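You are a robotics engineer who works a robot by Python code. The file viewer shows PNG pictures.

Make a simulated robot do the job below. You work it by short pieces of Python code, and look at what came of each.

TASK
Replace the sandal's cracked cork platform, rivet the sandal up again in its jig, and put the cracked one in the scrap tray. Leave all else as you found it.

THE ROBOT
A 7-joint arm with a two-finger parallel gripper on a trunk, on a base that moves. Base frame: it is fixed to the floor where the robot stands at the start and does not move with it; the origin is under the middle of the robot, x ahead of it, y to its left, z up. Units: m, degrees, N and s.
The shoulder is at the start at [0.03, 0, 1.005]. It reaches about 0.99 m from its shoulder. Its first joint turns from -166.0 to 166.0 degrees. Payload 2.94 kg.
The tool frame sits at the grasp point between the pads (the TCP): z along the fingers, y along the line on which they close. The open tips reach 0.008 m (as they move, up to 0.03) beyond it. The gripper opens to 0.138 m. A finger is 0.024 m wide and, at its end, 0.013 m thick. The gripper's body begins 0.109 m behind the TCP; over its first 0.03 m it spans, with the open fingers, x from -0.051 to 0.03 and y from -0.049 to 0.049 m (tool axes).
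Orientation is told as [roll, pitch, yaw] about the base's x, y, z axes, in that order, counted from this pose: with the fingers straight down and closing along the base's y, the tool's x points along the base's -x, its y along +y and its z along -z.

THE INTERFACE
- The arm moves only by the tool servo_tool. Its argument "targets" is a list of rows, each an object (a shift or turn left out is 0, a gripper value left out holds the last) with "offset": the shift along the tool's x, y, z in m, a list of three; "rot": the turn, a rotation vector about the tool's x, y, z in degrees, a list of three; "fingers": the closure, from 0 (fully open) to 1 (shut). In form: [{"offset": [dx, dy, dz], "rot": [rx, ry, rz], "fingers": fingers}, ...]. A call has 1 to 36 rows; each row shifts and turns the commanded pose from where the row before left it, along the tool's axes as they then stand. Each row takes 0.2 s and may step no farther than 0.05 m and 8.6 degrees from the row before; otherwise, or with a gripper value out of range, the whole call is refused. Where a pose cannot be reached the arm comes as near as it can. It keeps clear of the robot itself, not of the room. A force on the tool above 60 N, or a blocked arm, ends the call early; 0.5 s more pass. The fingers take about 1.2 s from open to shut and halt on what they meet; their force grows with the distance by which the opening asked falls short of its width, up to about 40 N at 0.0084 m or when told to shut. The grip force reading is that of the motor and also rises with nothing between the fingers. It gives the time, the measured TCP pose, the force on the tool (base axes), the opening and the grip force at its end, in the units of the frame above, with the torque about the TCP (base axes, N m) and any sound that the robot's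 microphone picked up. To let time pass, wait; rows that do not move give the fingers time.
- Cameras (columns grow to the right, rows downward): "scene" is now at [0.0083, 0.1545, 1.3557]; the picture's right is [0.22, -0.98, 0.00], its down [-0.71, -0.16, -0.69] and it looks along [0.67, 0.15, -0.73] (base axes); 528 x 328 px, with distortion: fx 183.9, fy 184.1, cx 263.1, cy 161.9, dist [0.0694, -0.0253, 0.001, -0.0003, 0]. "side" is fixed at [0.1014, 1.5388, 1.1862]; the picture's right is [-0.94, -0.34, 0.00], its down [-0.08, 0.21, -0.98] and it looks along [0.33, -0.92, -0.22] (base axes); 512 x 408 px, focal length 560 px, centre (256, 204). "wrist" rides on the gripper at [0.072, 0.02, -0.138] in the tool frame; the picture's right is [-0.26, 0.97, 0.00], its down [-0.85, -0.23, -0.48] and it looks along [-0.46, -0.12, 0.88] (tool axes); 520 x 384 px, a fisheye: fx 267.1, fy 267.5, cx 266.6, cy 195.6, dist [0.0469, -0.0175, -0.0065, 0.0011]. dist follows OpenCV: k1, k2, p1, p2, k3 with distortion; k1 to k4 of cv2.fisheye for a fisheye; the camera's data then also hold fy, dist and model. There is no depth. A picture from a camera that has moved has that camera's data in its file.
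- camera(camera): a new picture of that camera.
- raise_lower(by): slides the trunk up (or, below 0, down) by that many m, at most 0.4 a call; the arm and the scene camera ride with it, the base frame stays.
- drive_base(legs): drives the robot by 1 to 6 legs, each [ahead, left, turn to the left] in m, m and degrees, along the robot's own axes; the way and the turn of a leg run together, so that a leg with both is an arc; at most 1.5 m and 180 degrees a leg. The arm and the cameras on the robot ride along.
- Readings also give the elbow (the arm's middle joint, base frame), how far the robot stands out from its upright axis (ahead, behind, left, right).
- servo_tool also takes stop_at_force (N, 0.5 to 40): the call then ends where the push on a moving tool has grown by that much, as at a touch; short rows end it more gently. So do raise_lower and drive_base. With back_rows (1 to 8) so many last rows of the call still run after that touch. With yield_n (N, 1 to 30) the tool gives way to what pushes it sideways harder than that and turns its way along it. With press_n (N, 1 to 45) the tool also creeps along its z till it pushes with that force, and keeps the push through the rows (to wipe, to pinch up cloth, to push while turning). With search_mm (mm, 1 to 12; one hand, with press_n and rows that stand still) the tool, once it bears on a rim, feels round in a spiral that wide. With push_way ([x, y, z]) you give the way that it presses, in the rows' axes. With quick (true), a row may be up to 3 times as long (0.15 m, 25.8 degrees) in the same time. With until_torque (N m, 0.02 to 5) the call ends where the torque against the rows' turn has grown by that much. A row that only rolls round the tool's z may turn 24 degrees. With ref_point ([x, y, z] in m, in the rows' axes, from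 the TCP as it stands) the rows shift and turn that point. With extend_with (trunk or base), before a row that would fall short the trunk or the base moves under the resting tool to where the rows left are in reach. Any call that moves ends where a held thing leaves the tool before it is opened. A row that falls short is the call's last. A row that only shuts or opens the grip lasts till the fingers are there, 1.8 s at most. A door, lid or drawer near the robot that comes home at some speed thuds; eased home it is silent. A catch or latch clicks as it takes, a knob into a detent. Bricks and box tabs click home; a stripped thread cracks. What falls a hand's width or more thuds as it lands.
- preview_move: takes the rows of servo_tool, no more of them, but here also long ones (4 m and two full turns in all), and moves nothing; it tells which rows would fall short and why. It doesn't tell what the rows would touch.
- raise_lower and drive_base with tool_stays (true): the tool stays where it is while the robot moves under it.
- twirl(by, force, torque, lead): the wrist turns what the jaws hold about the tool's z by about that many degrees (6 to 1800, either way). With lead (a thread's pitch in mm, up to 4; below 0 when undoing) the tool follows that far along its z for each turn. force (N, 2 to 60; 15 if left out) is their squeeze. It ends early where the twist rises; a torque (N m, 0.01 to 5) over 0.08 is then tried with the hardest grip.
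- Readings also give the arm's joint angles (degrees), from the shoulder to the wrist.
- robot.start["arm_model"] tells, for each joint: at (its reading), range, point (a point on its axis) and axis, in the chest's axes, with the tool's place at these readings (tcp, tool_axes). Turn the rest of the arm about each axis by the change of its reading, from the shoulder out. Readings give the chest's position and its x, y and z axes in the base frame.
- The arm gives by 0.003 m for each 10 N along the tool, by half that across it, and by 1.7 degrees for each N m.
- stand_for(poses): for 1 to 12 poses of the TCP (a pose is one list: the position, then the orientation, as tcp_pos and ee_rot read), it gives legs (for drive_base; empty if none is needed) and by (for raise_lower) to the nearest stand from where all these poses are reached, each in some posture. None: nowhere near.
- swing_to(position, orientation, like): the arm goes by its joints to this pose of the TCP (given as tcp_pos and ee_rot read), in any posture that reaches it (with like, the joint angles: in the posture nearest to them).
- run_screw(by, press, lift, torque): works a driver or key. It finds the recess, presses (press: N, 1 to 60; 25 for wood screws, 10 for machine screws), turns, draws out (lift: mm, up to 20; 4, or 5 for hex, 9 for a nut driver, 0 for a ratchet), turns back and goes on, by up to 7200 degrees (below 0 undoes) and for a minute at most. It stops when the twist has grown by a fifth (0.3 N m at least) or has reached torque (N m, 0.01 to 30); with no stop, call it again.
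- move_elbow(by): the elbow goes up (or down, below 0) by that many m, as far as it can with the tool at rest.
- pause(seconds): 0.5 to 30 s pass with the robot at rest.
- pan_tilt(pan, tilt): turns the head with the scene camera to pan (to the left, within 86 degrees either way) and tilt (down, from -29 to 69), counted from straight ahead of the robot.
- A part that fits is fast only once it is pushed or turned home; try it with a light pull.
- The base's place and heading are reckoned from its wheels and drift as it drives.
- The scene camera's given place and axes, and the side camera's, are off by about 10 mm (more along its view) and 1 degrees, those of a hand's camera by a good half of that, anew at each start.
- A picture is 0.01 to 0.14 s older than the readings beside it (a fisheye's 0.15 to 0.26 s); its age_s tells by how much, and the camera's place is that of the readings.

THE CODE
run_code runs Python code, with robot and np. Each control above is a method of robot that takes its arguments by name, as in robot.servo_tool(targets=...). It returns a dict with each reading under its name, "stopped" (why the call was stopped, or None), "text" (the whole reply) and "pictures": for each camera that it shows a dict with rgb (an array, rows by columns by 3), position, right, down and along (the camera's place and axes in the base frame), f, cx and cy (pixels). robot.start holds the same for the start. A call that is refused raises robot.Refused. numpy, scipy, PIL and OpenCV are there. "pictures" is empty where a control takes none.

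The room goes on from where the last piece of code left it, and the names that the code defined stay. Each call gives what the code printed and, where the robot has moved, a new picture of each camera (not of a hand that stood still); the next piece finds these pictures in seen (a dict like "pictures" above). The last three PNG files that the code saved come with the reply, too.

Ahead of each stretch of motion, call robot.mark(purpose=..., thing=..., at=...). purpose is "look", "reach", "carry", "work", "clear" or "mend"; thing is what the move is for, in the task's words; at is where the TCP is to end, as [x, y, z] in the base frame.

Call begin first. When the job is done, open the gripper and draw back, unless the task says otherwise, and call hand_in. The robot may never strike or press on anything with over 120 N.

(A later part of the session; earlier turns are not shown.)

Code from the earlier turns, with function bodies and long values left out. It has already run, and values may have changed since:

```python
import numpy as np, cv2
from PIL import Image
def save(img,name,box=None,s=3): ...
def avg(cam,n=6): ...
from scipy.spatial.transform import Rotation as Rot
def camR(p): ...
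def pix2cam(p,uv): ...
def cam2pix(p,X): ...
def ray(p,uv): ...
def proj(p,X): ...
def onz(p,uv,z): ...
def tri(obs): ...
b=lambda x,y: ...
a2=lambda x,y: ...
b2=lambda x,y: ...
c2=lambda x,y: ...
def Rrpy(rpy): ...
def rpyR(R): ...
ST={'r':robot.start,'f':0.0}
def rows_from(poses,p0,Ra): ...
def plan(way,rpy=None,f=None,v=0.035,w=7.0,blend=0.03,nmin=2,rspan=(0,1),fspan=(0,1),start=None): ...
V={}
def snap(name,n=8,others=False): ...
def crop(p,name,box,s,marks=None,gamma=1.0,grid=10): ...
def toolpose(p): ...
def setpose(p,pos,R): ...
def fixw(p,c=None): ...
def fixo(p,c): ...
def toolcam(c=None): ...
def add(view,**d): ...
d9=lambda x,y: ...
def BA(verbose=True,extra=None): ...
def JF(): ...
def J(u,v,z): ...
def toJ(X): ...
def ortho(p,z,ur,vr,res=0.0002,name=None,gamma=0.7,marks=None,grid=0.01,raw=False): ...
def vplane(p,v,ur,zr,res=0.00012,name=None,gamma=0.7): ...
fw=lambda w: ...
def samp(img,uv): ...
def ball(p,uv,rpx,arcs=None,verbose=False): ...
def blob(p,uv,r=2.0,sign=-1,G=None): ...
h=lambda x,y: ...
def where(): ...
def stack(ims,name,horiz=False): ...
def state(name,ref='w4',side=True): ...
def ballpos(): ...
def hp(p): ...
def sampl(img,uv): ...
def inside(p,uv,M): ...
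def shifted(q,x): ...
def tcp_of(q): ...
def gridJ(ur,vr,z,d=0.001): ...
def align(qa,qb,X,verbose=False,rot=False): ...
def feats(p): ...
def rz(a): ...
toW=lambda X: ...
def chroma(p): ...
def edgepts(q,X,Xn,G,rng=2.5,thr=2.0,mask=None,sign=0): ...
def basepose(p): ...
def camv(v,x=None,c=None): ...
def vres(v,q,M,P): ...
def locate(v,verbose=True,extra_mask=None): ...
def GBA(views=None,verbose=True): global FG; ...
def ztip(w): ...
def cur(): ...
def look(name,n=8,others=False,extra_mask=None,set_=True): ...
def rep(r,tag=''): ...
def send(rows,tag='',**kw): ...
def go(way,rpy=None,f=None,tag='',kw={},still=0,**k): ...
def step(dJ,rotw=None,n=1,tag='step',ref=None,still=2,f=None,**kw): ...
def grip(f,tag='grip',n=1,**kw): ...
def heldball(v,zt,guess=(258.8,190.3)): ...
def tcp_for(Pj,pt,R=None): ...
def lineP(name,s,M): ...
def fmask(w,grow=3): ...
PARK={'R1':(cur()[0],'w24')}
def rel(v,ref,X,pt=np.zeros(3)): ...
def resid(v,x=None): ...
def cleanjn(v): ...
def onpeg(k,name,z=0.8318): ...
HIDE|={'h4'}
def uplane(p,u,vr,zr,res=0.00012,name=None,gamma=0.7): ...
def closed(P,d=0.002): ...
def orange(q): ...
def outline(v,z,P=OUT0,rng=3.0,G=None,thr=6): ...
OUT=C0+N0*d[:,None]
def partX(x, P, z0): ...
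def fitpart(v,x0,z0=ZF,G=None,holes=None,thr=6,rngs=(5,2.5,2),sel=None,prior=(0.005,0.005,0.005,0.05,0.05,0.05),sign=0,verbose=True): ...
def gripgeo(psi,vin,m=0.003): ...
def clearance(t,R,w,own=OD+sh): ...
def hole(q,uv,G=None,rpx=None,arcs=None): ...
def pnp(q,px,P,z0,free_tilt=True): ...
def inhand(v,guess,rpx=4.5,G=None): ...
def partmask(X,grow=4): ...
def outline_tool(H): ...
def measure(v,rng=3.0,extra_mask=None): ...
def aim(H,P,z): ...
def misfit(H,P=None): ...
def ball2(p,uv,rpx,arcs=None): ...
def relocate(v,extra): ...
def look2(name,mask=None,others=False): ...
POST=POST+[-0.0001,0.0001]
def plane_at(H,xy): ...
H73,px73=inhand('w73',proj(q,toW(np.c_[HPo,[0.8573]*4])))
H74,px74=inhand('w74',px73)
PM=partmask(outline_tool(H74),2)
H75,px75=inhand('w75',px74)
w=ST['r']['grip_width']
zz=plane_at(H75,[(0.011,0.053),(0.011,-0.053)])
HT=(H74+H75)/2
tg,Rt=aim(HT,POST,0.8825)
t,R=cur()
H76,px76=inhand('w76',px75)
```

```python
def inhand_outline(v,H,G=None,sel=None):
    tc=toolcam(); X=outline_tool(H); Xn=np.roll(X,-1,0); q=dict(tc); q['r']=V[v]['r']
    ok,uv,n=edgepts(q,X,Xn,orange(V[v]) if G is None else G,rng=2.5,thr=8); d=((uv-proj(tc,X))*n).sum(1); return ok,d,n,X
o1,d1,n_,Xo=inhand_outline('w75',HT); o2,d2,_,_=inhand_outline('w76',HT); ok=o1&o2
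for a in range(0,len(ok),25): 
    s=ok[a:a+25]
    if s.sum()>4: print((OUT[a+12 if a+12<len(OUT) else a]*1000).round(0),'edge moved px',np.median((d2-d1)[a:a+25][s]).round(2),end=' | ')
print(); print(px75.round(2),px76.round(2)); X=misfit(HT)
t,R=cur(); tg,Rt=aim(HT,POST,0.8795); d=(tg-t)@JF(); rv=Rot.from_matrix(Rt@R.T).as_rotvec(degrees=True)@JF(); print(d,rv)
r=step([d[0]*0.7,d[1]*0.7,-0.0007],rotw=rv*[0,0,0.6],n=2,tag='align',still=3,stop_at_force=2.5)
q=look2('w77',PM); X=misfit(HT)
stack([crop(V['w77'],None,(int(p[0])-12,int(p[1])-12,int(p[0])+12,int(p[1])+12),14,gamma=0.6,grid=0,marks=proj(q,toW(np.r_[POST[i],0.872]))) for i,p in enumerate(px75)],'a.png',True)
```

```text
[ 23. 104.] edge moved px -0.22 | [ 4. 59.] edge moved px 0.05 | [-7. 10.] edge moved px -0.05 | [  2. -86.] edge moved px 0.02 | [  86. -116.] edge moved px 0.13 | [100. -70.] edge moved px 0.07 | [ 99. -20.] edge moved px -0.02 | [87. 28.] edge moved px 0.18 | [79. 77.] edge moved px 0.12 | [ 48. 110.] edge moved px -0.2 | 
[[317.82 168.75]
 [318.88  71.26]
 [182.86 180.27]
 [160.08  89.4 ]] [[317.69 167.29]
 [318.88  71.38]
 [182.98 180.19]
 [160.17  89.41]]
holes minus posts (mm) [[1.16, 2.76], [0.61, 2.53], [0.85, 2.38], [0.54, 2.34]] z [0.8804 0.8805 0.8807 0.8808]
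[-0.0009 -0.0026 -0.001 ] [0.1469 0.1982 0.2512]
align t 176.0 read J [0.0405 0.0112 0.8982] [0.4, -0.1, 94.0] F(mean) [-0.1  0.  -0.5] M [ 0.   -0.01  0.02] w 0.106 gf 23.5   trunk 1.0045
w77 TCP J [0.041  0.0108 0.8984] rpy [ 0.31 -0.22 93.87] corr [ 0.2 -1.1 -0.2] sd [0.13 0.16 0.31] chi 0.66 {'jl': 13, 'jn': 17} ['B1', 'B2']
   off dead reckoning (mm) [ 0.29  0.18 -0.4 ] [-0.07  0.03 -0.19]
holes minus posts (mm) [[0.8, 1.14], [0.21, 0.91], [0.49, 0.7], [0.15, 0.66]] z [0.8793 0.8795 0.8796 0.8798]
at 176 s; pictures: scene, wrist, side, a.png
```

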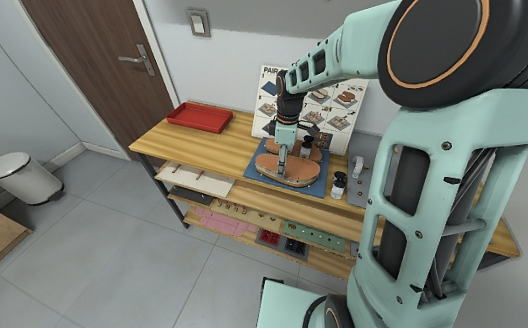

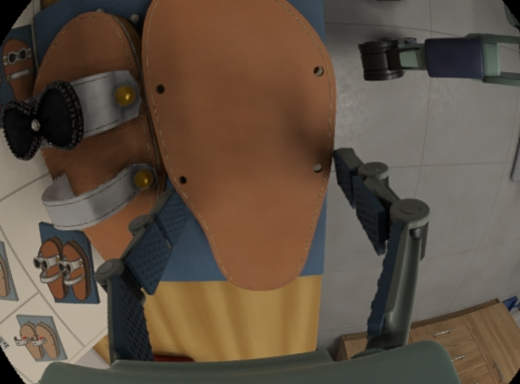

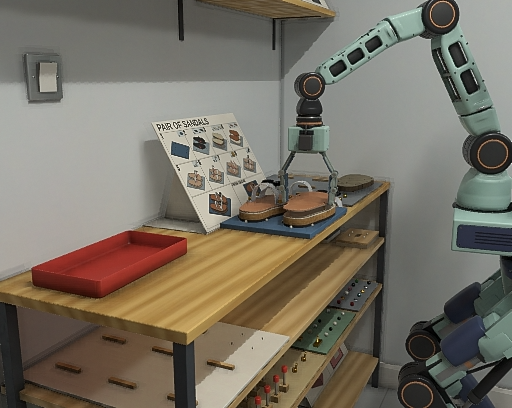

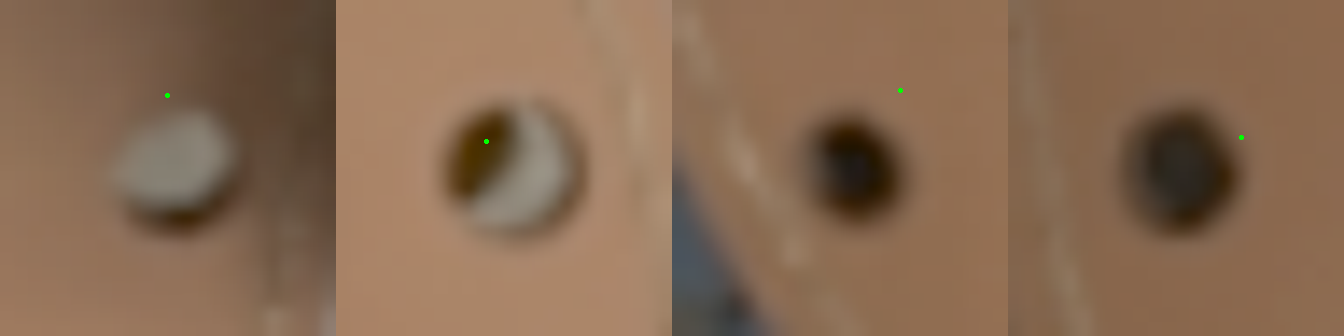

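```python
t,R=cur()
r=go([t+JF()@[-0.0004,-0.0009,-0.001],t+JF()@[-0.0004,-0.0010,-0.018]],None,tag='down the posts',v=0.003,blend=0.0005,kw=dict(stop_at_force=3))
q=look2('w78',PM,others=True); X=misfit(HT)
crop(V['w78'],'a.png',(0,0,400,330),3,gamma=0.7,grid=20)
crop(V['w78']['D'],'c.png',(270,180,350,235),14,gamma=0.6,grid=0)
```

```text
down the posts t 178.1 read J [0.0407 0.0081 0.8835] [0.4, -0.1, 94.0] F [-0.4  0.2  0.4] M [ 0.03 -0.05  0.  ] w 0.106 gf 23.7 STOP: stopped in row 8: the force on the tool changed by as much as was asked; the commanded pose now lies on the row's line, as far along as the tool got  trunk 1.0045
w78 TCP J [0.04   0.0092 0.8833] rpy [ 0.15 -0.13 93.94] corr [ 0.  -0.2  0. ] sd [0.1  0.11 0.14] chi 0.26 {'jl': 20, 'jn': 22} ['B1', 'B2']
   off dead reckoning (mm) [ 0.05 -0.23  0.04] [ 0.03  0.   -0.01]
holes minus posts (mm) [[-0.13, -0.53], [-0.64, -0.76], [-0.43, -0.85], [-0.7, -0.89]] z [0.8641 0.8644 0.8646 0.8649]
at 178 s; pictures: scene, wrist, side, a.png, c.png
```

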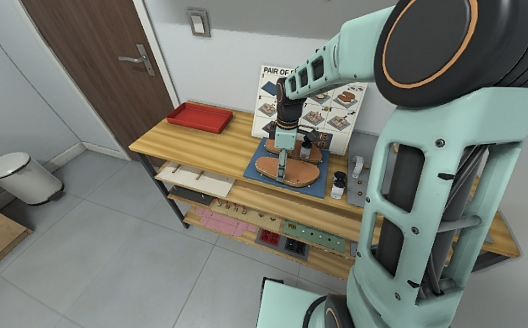

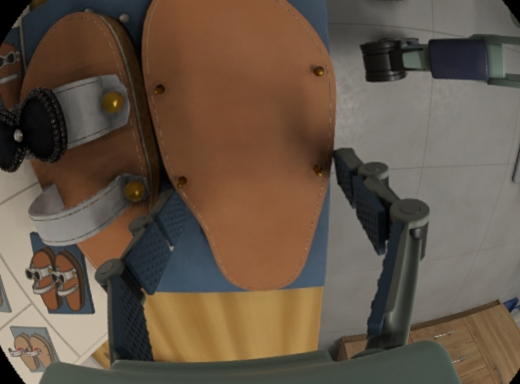

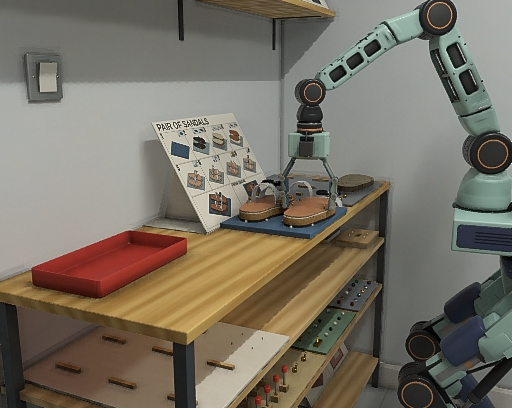

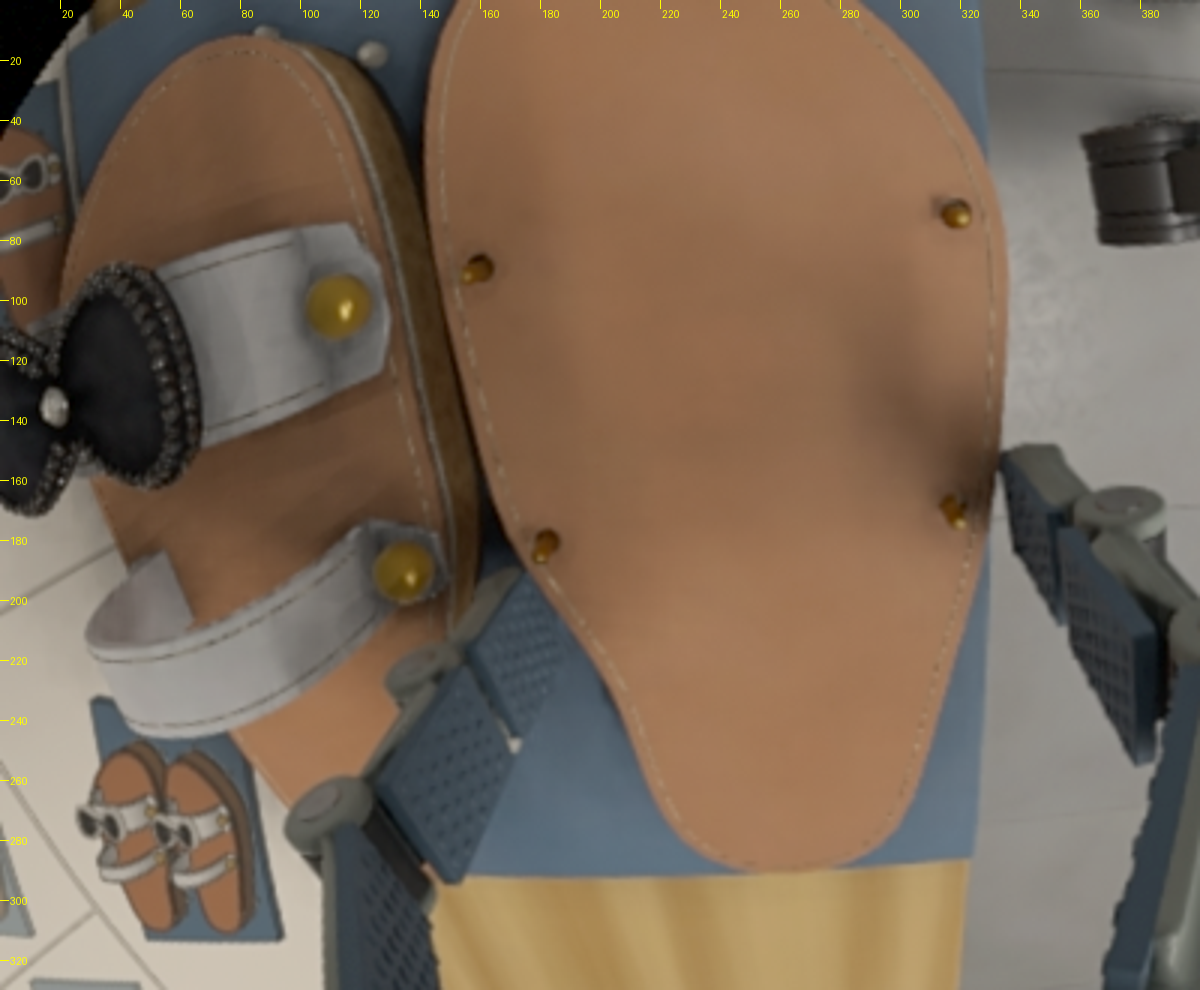

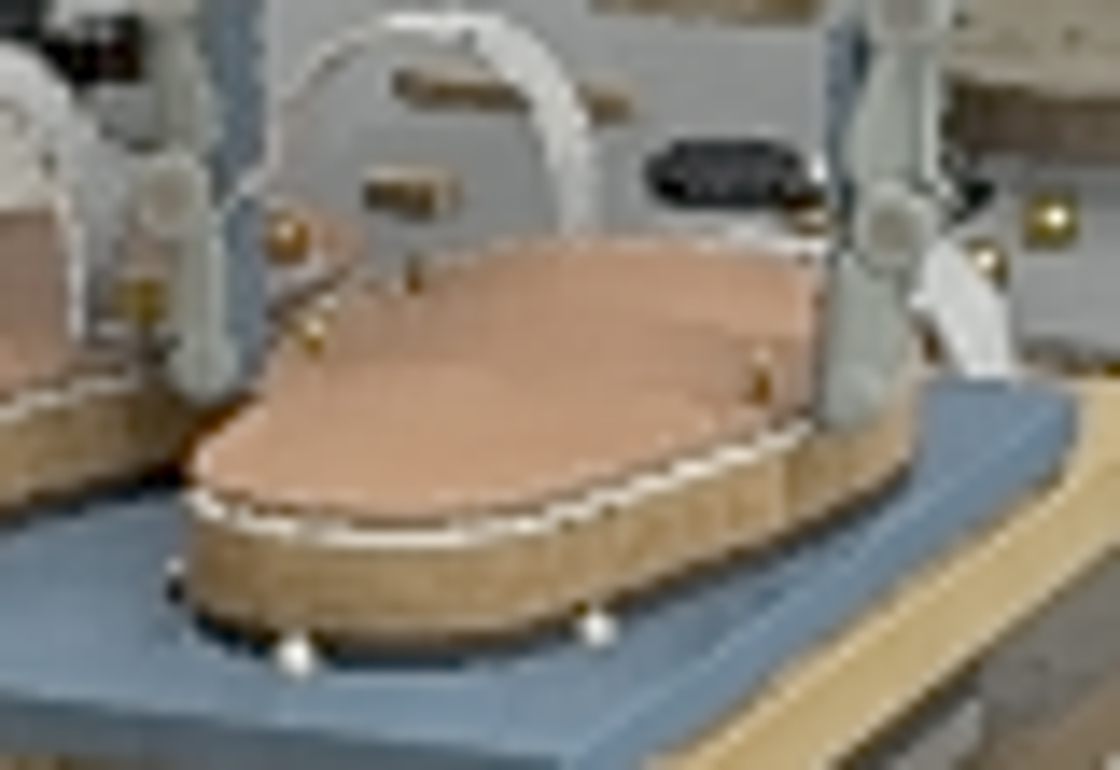

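```python
t,R=cur(); (tS,RS),_=PARK['S2']
robot.mark(purpose='clear',thing='leather footbed',at=[float(x) for x in t+[0,0,0.04]])
r=grip(fw(0.113),'release')
robot.mark(purpose='reach',thing='wide toe strap with its bow',at=[float(x) for x in tS])
r=go([t+[0,0,0.045],tS+[0,0,0.055],tS+[0,0,0.036]],RS,fw(0.052),tag='to wide strap',blend=0.025,v=0.035,w=8.3,rspan=(0.1,0.95),fspan=(0.12,0.6),still=3)
q=look('w79',others=True)
crop(V['w79'],'a.png',(0,0,520,384),2.5,gamma=0.8,grid=20)
```

```text
release t 178.7 read J [0.0407 0.0081 0.8835] [0.4, -0.1, 94.0] F(mean) [0.2 0.1 0.3] M [ 0.   -0.01  0.02] w 0.113 gf 0.0   trunk 1.0045
to wide strap t 182.5 read J [ 0.0572 -0.1958  0.9099] [0.2, 0.2, -5.3] F(mean) [ 0.1 -0.  -0.5] M [-0.02 -0.03  0.  ] w 0.0518 gf 0.2   trunk 1.0045
w79 TCP J [ 0.0581 -0.1964  0.9096] rpy [ 0.14  0.34 -5.25] corr [ 0.3 -0.7 -0.1] sd [0.12 0.23 0.2 ] chi 0.45 {'mnb': 49} ['B1', 'B2', 'pinD', 'K1', 'K3', 'K4']
   off dead reckoning (mm) [ 2.49  0.12 -0.3 ] [0.05 0.09 0.12]
at 183 s; pictures: scene, wrist, side, a.png
```

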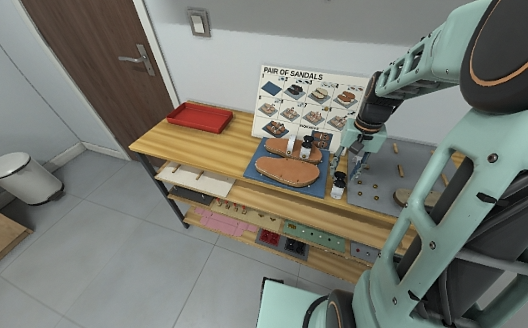

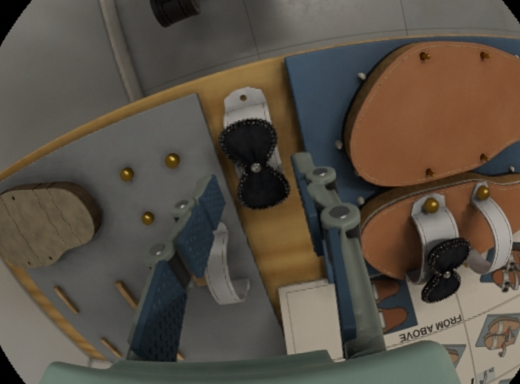

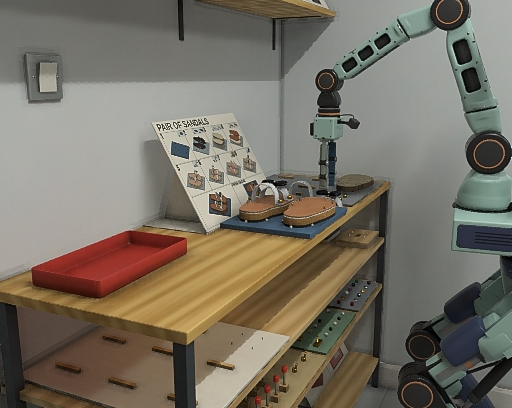

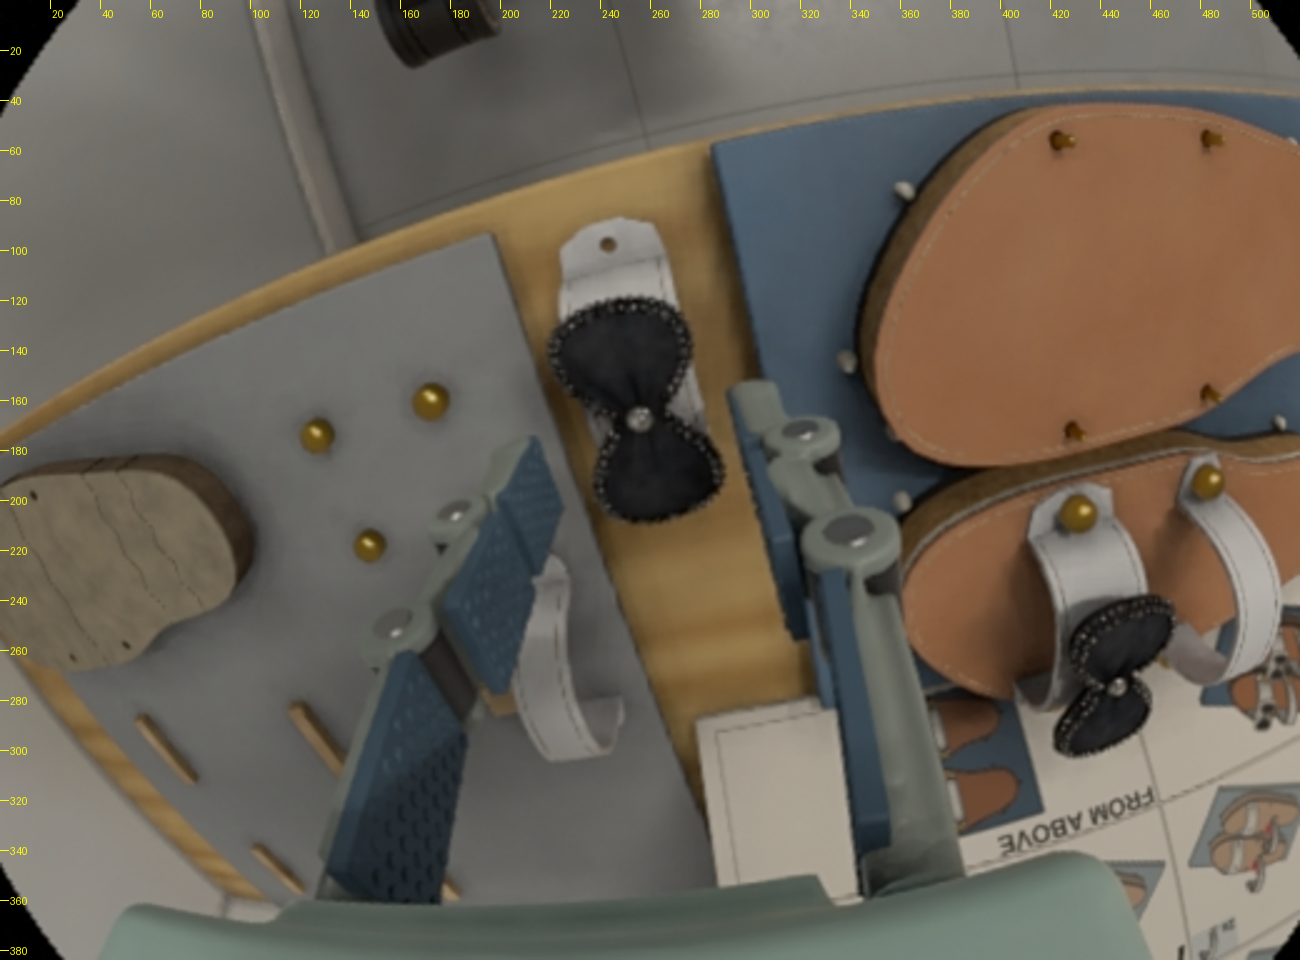

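```python
def whole(q,uv,rpx):
    return hole(q,uv,G=q['rgb'][...,2].astype(float),rpx=rpx)
h54=whole(camv('w54'),(239.9,108),3.8); h79=whole(camv('w79'),(243.2,97.6),3.3); h53=whole(camv('w53'),(239.9,108),3.8); print(h53,h54,h79)
print(toJ(onz(camv('w54'),h54[0],0.825)),toJ(onz(camv('w79'),h79[0],0.825)))
t,R=cur(); tg=tS+JF()@[0.0004,0,0.0003]
r=go([tg+[0,0,0.02],tg],RS,tag='down',v=0.016,blend=0.005,kw=dict(stop_at_force=4))
if not r['stopped']:
    r=send([{'fingers':fw(0.038)},{'fingers':fw(0.0315)},{},{}],'grip wide strap')
q=look('w80')
stack([crop(V['w54'],None,(180,70,360,260),4,gamma=0.8),crop(V['w80'],None,(180,70,360,260),4,gamma=0.8)],'a.png',True)
```

```text
(array([239.9932, 108.1747]), np.float64(3.7315850858914654), np.float64(0.09542096422775348)) (array([239.9514, 108.3564]), np.float64(3.8462702362068293), np.float64(0.014959576528843277)) (array([243.359 ,  97.9121]), np.float64(3.309644956185056), np.float64(0.023745033969585938))
[[ 0.0082 -0.1966  0.825 ]] [[ 0.0079 -0.1965  0.825 ]]
down t 184.4 read J [ 0.0547 -0.1963  0.8732] [0.2, 0.2, -5.3] F [-0.2  0.1 -0.8] M [ 0.   -0.04  0.  ] w 0.0518 gf 0.0   trunk 1.0045
grip wide strap t 185.8 read J [ 0.0547 -0.1963  0.8732] [0.2, 0.2, -5.3] F(mean) [ 0.  -0.1 -0.1] M [0.02 0.02 0.01] w 0.0357 gf 15.5   trunk 1.0045
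w80 TCP J [ 0.0546 -0.1963  0.8739] rpy [ 0.13  0.25 -5.21] corr [0.2 0.2 0.5] sd [0.11 0.21 0.17] chi 0.45 {'mnb': 40} ['B1', 'B2', 'K1', 'K3', 'K4']
   off dead reckoning (mm) [-1.41  0.17 -0.37] [0.04 0.01 0.16]
at 186 s; pictures: scene, wrist, side, a.png
```

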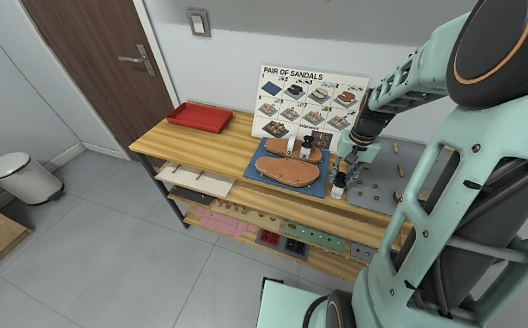

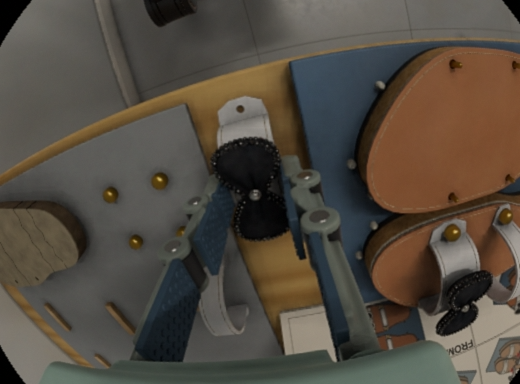

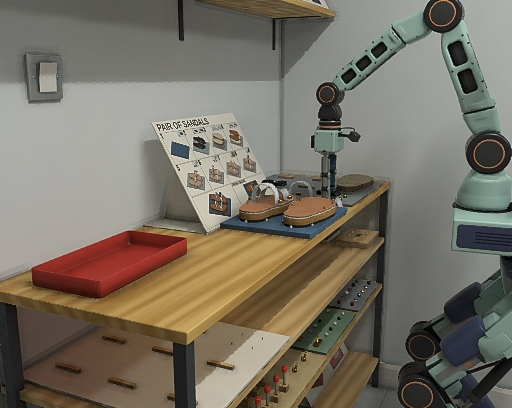

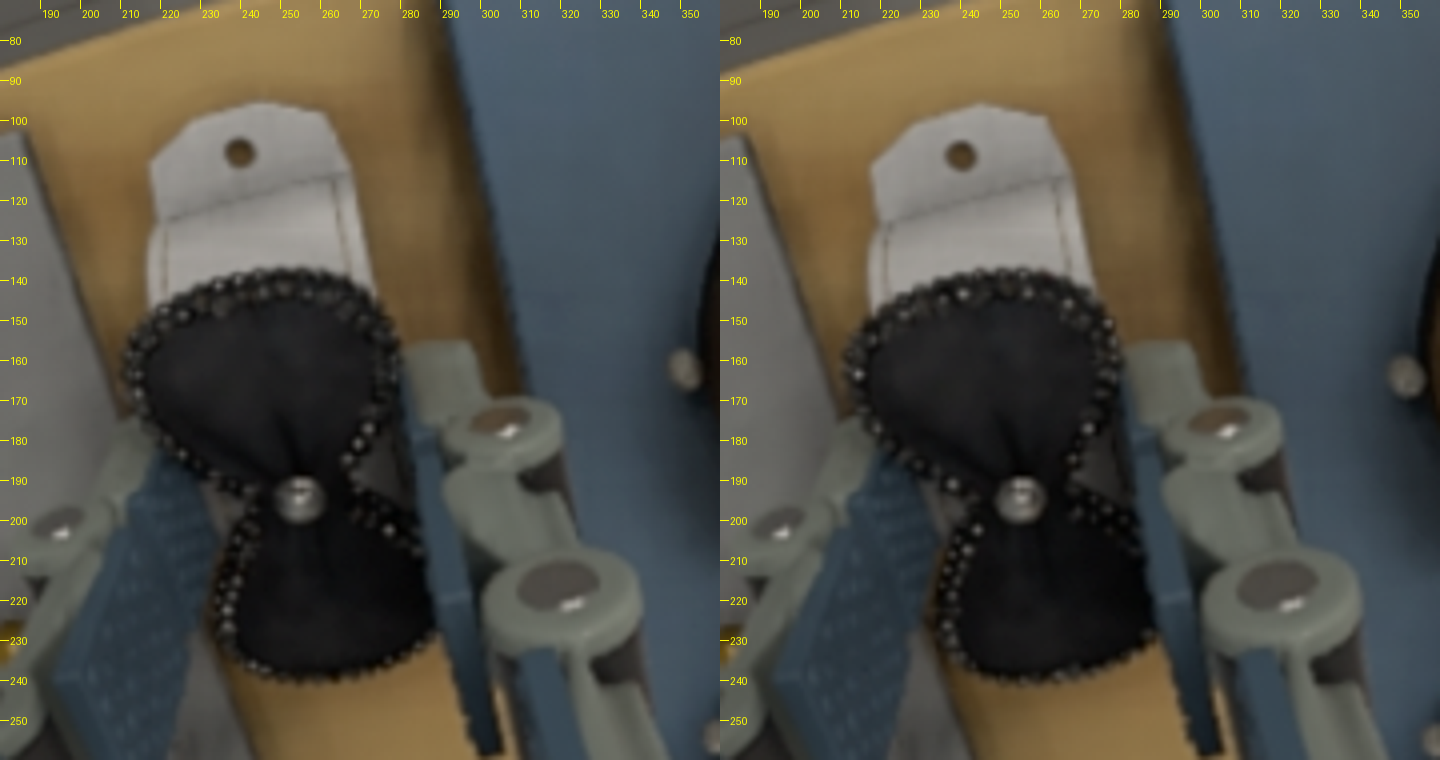

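```python
def toolpt(px,z):
    tc=toolcam(); d=ray(tc,px)[0]; return tc['position']+d*(z-tc['position'][2])/d[2]
h80=whole(camv('w80'),(240.2,109),3.8); HN=toolpt(h80[0],0.0516); print(h80,HN,toolpt(h53[0],0.0516))
t52,R52=tcp_of(camv('w52')); print('near hole when taken off',toJ(t52+R52@toolpt(h53[0],0.0516)))
RW=Rrpy([0.1,0.2,-5.55]); POST2=POST+[-0.0002,-0.0003]
tg=J(*POST2[1],0.8795)-RW@HN; print(toJ(tg))
robot.mark(purpose='carry',thing='wide toe strap with its bow',at=[float(x) for x in tg-[0,0,0.0125]])
t,R=cur()
r=go([t+[0,0,0.072],tg+[0,0,0.015],tg],RW,tag='carry wide strap',blend=0.02,v=0.03,still=3)
q=look('w81',others=True)
stack([crop(V['w53'],None,(180,70,360,260),4,gamma=0.8),crop(V['w81'],None,(180,70,360,260),4,gamma=0.8)],'a.png',True)
```

```text
(array([240.2691, 109.0998]), np.float64(3.8924017500352073), np.float64(0.0694192788696617)) [ 0.0462 -0.0001  0.0516] [ 0.0469 -0.0002  0.0516]
near hole when taken off [-0.0013 -0.0602  0.8665]
[ 0.0445 -0.0598  0.9309]
carry wide strap t 188.3 read J [ 0.0449 -0.0607  0.9342] [0.2, 0.2, -5.8] F(mean) [ 0.2 -0.3 -0.4] M [-0.01 -0.01  0.01] w 0.0357 gf 15.2   trunk 1.0045
w81 TCP J [ 0.0451 -0.0604  0.9336] rpy [ 0.07  0.28 -5.82] corr [ 0.3 -0.   0.3] sd [0.13 0.19 0.14] chi 0.26 {'jl': 35, 'jr': 14, 'jnb': 48} ['pinA', 'pinD', 'K1', 'K3', 'K2', 'K4']
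   off dead reckoning (mm) [ 0.59 -0.53  2.7 ] [-0.02  0.08 -0.27]
at 188 s; pictures: scene, wrist, side, a.png
```

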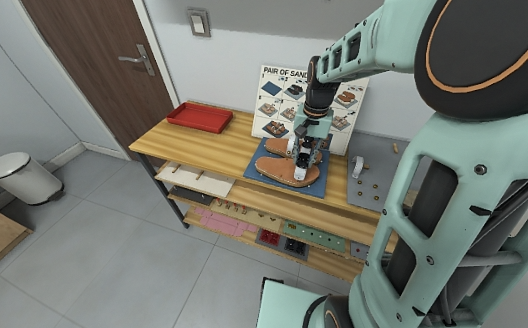

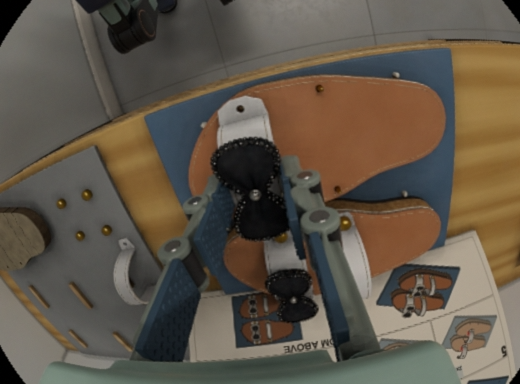

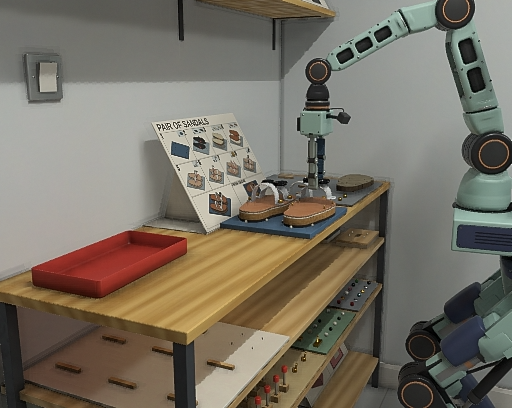

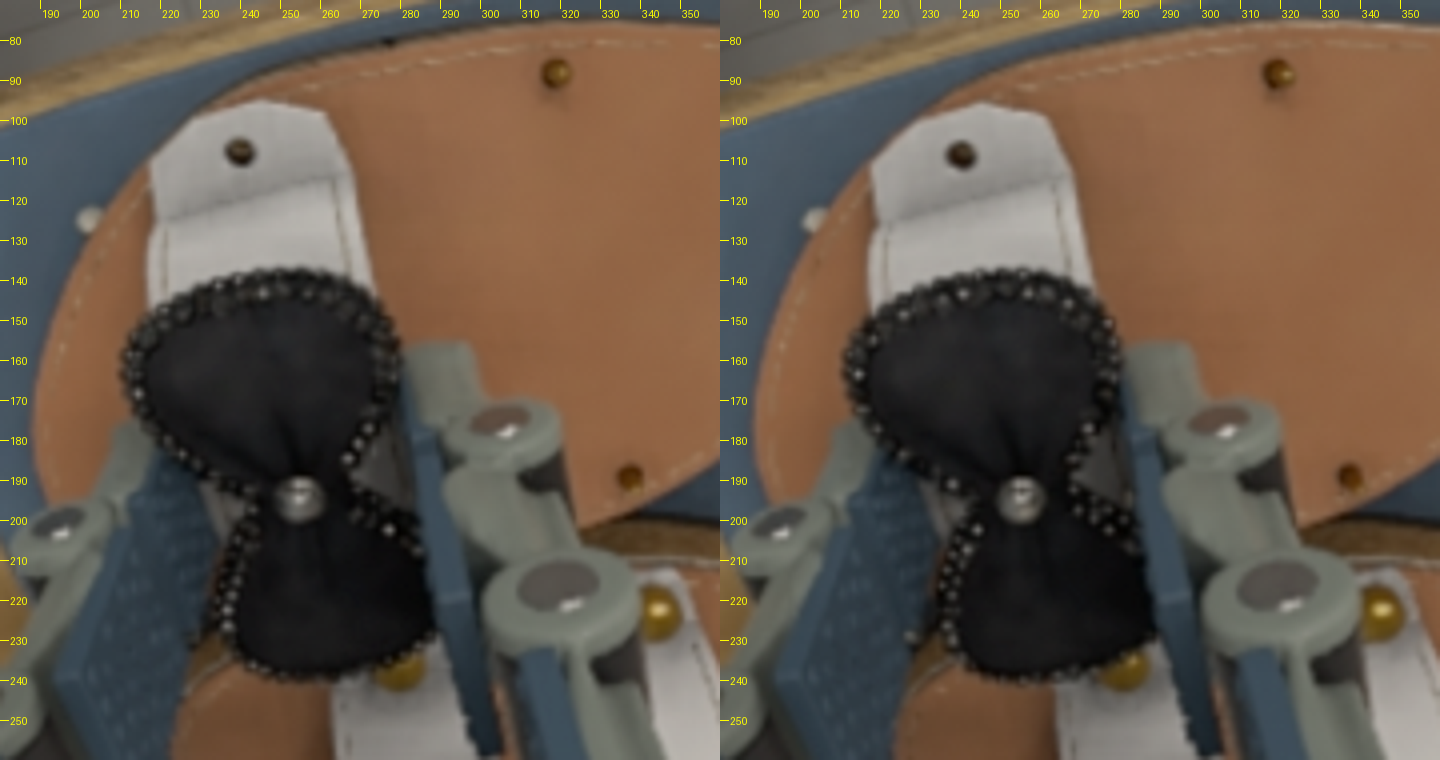

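```python
rows_=[]
for v,z in (('w53',0.8645),('w53',0.871),('w81',0.8645),('w81',0.871)):
    rows_.append([ortho(camv(v),z,(p[0]-0.008,p[0]+0.008),(p[1]-0.008,p[1]+0.008),res=0.00005,grid=0.002,gamma=0.7) for p in np.round(POST[:3],3)])
W=Image.new('RGB',(3*322,4*322))
for i,rw in enumerate(rows_):
    for j,im in enumerate(rw): W.paste(im,(j*322,i*322))
W.save('a.png')
h81=whole(camv('w81'),(240.2,109),3.8); print(h81); HN=toolpt(h81[0],0.0516); HS=np.array([HN,HN+[-0.0923,0,0]]); X=misfit(HS,POST2[[1,3]])
```

```text
(array([240.3474, 108.878 ]), np.float64(3.765394657855218), np.float64(0.07937788628248321))
holes minus posts (mm) [[0.35, -0.24], [0.26, -0.95]] z [0.8823 0.8818]
at 188 s; pictures: a.png
```

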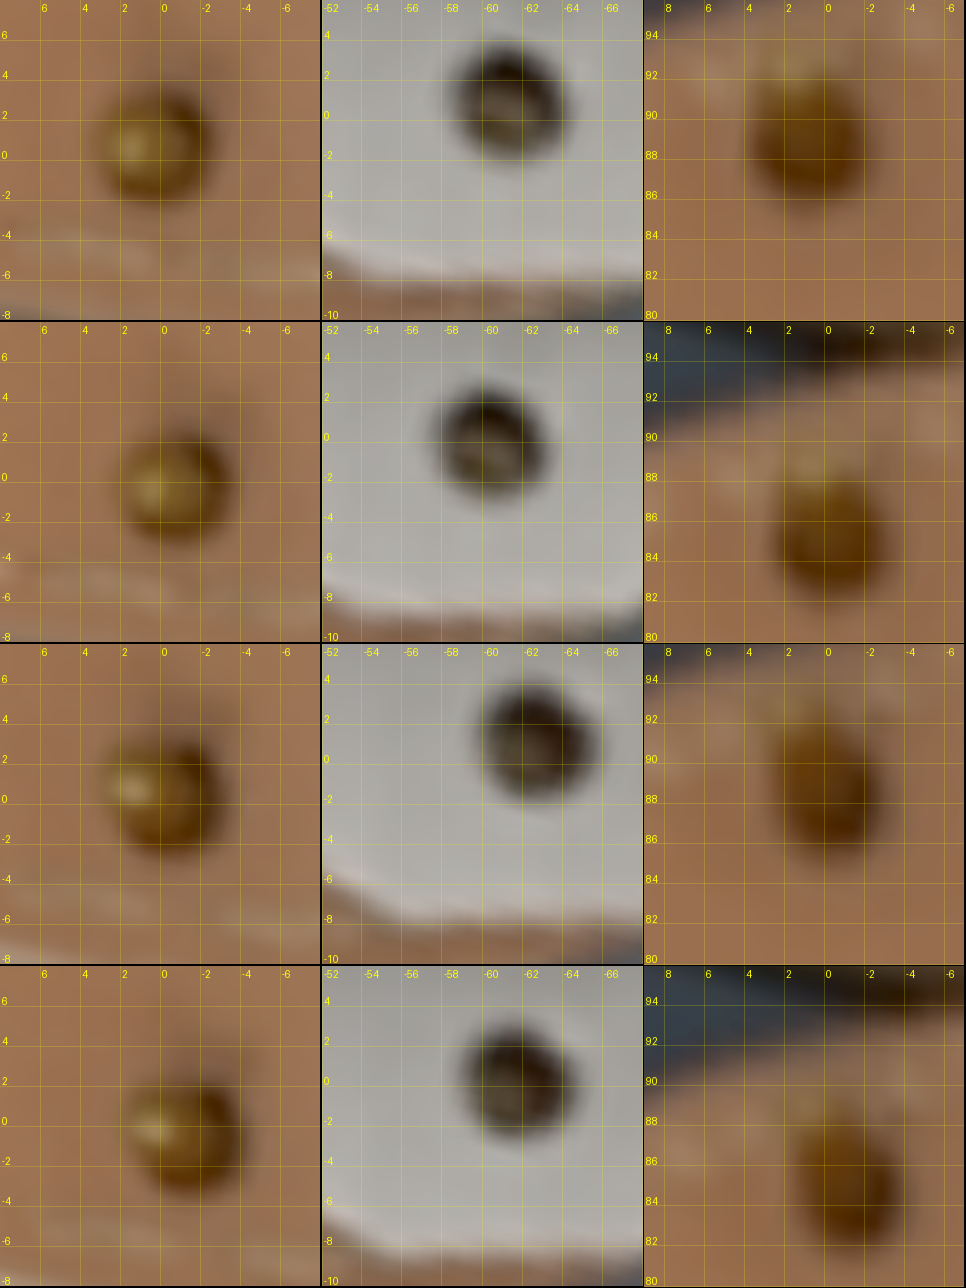

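```python
t,R=cur(); Rn=Rot.from_euler('z',0.15,degrees=True).as_matrix()@R
r=go([t+JF()@[0,0.0005,-0.003],t+JF()@[0,0.0005,-0.0175]],Rn,tag='strap down',v=0.003,blend=0.001,rspan=(0,0.2),kw=dict(stop_at_force=2.5))
q=look('w82',others=True); X=misfit(HS,POST[[1,3]])
stack([crop(V['w52'],None,(180,70,360,260),4,gamma=0.8),crop(V['w82'],None,(180,70,360,260),4,gamma=0.8)],'a.png',True)
stack([crop(V[v]['D'],None,(270,175,350,225),12,gamma=0.7,grid=0) for v in('w52','w82') if 'D' in V[v]],'c.png')
```

```text
strap down t 189.8 read J [ 0.0451 -0.0596  0.924 ] [0.2, 0.2, -5.8] F [ 0.1 -0.1 -0.5] M [-0.02 -0.02  0.02] w 0.0357 gf 15.1 STOP: stopped in row 5: the force on the tool changed by as much as was asked; the commanded pose now lies on the row's line, as far along as the tool got  trunk 1.0045
w82 TCP J [ 0.0452 -0.0589  0.9247] rpy [ 0.01  0.26 -5.79] corr [0.8 0.5 0.3] sd [0.12 0.15 0.13] chi 0.33 {'jl': 35, 'jr': 15, 'jnb': 48} ['B2', 'pinA', 'pinD', 'K1', 'K3', 'K2', 'K4']
   off dead reckoning (mm) [0.72 0.62 0.35] [ 0.02 -0.02 -0.01]
holes minus posts (mm) [[0.28, 0.81], [0.19, 0.16]] z [0.8733 0.8729]
at 190 s; pictures: scene, wrist, side, a.png, c.png
```

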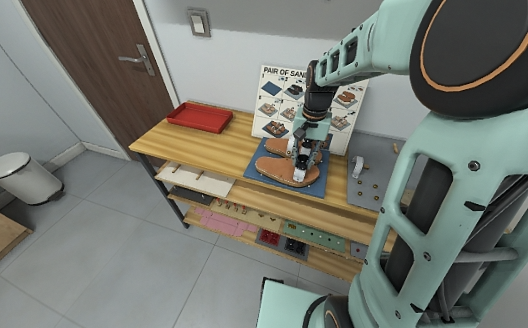

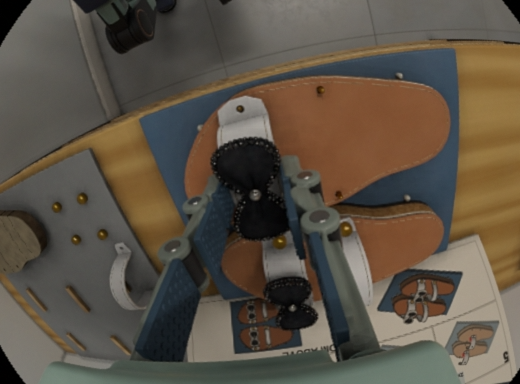

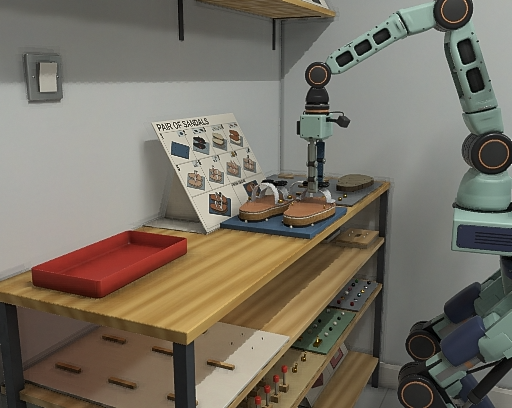

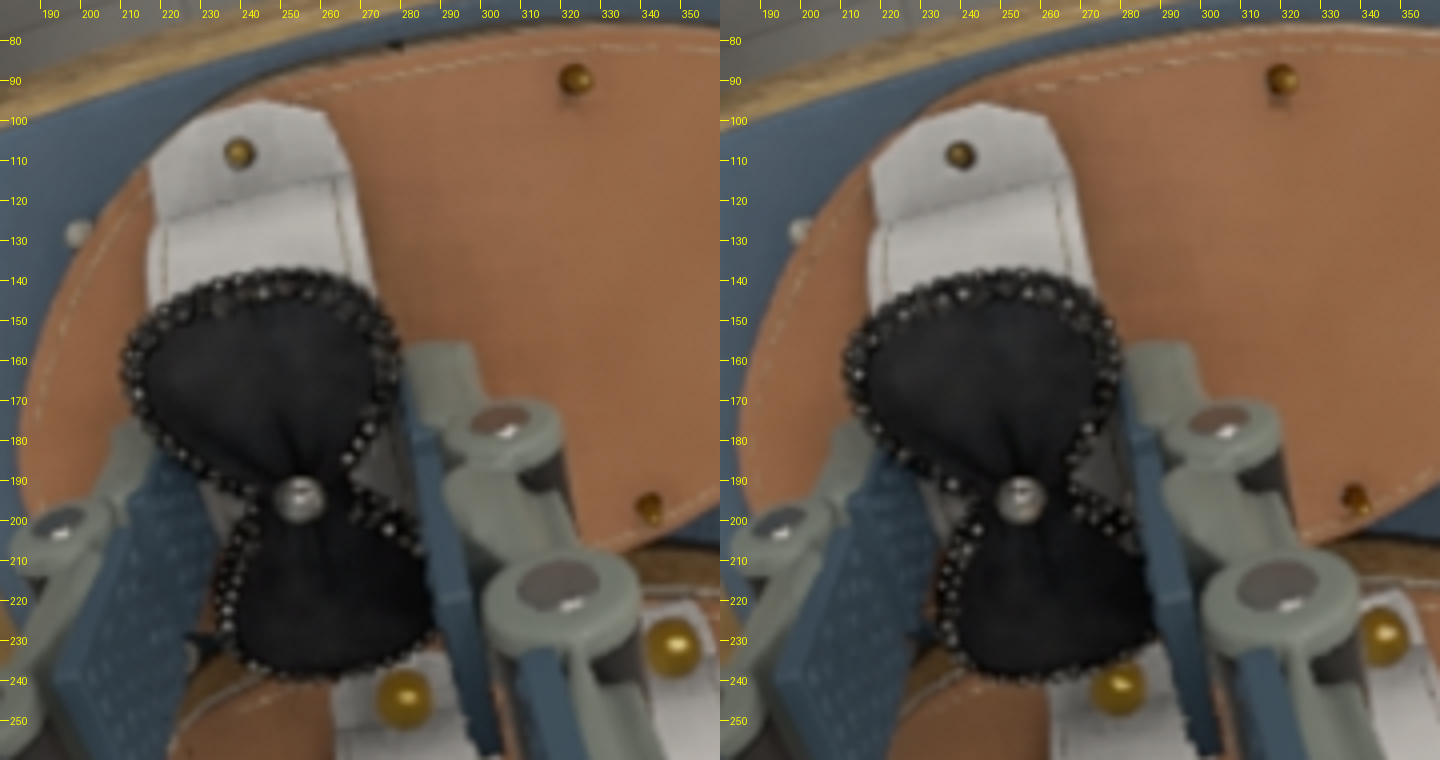

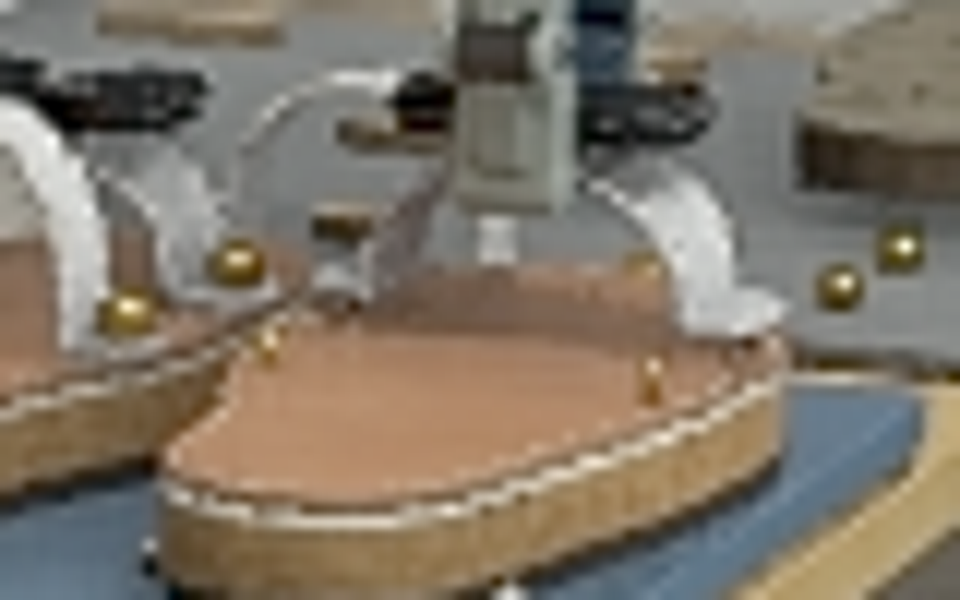

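```python
t,R=cur()
r=go([t+JF()@[0,-0.0007,0.0],t+JF()@[0,-0.0007,-0.0085]],None,tag='strap down',v=0.0015,blend=0.0002,kw=dict(stop_at_force=2.5))
q=look('w83',others=True); X=misfit(HS,POST[[1,3]])
stack([crop(V['w52'],None,(180,70,360,260),4,gamma=0.8),crop(V['w83'],None,(180,70,360,260),4,gamma=0.8)],'a.png',True)
stack([crop(V[v]['D'],None,(270,175,350,225),12,gamma=0.7,grid=0) for v in('w82','w83') if 'D' in V[v]],'c.png')
```

```text
strap down t 191.7 read J [ 0.0452 -0.0597  0.9191] [0.2, 0.2, -5.8] F [0.3 0.  0. ] M [ 0.02 -0.03 -0.01] w 0.0357 gf 16.1 STOP: stopped in row 7: the force on the tool changed by as much as was asked; the commanded pose now lies on the row's line, as far along as the tool got  trunk 1.0045
w83 TCP J [ 0.0449 -0.0605  0.9186] rpy [ 0.08  0.26 -5.8 ] corr [-0.9 -0.1  0.1] sd [0.11 0.14 0.12] chi 0.26 {'jl': 35, 'jr': 15, 'jnb': 48} ['B2', 'pinA', 'pinD', 'K1', 'K3', 'K2', 'K4']
   off dead reckoning (mm) [-0.84 -0.23  0.1 ] [-0.02 -0.    0.  ]
holes minus posts (mm) [[-0.02, -0.64], [-0.11, -1.32]] z [0.8672 0.8668]
at 192 s; pictures: scene, wrist, side, a.png, c.png
```

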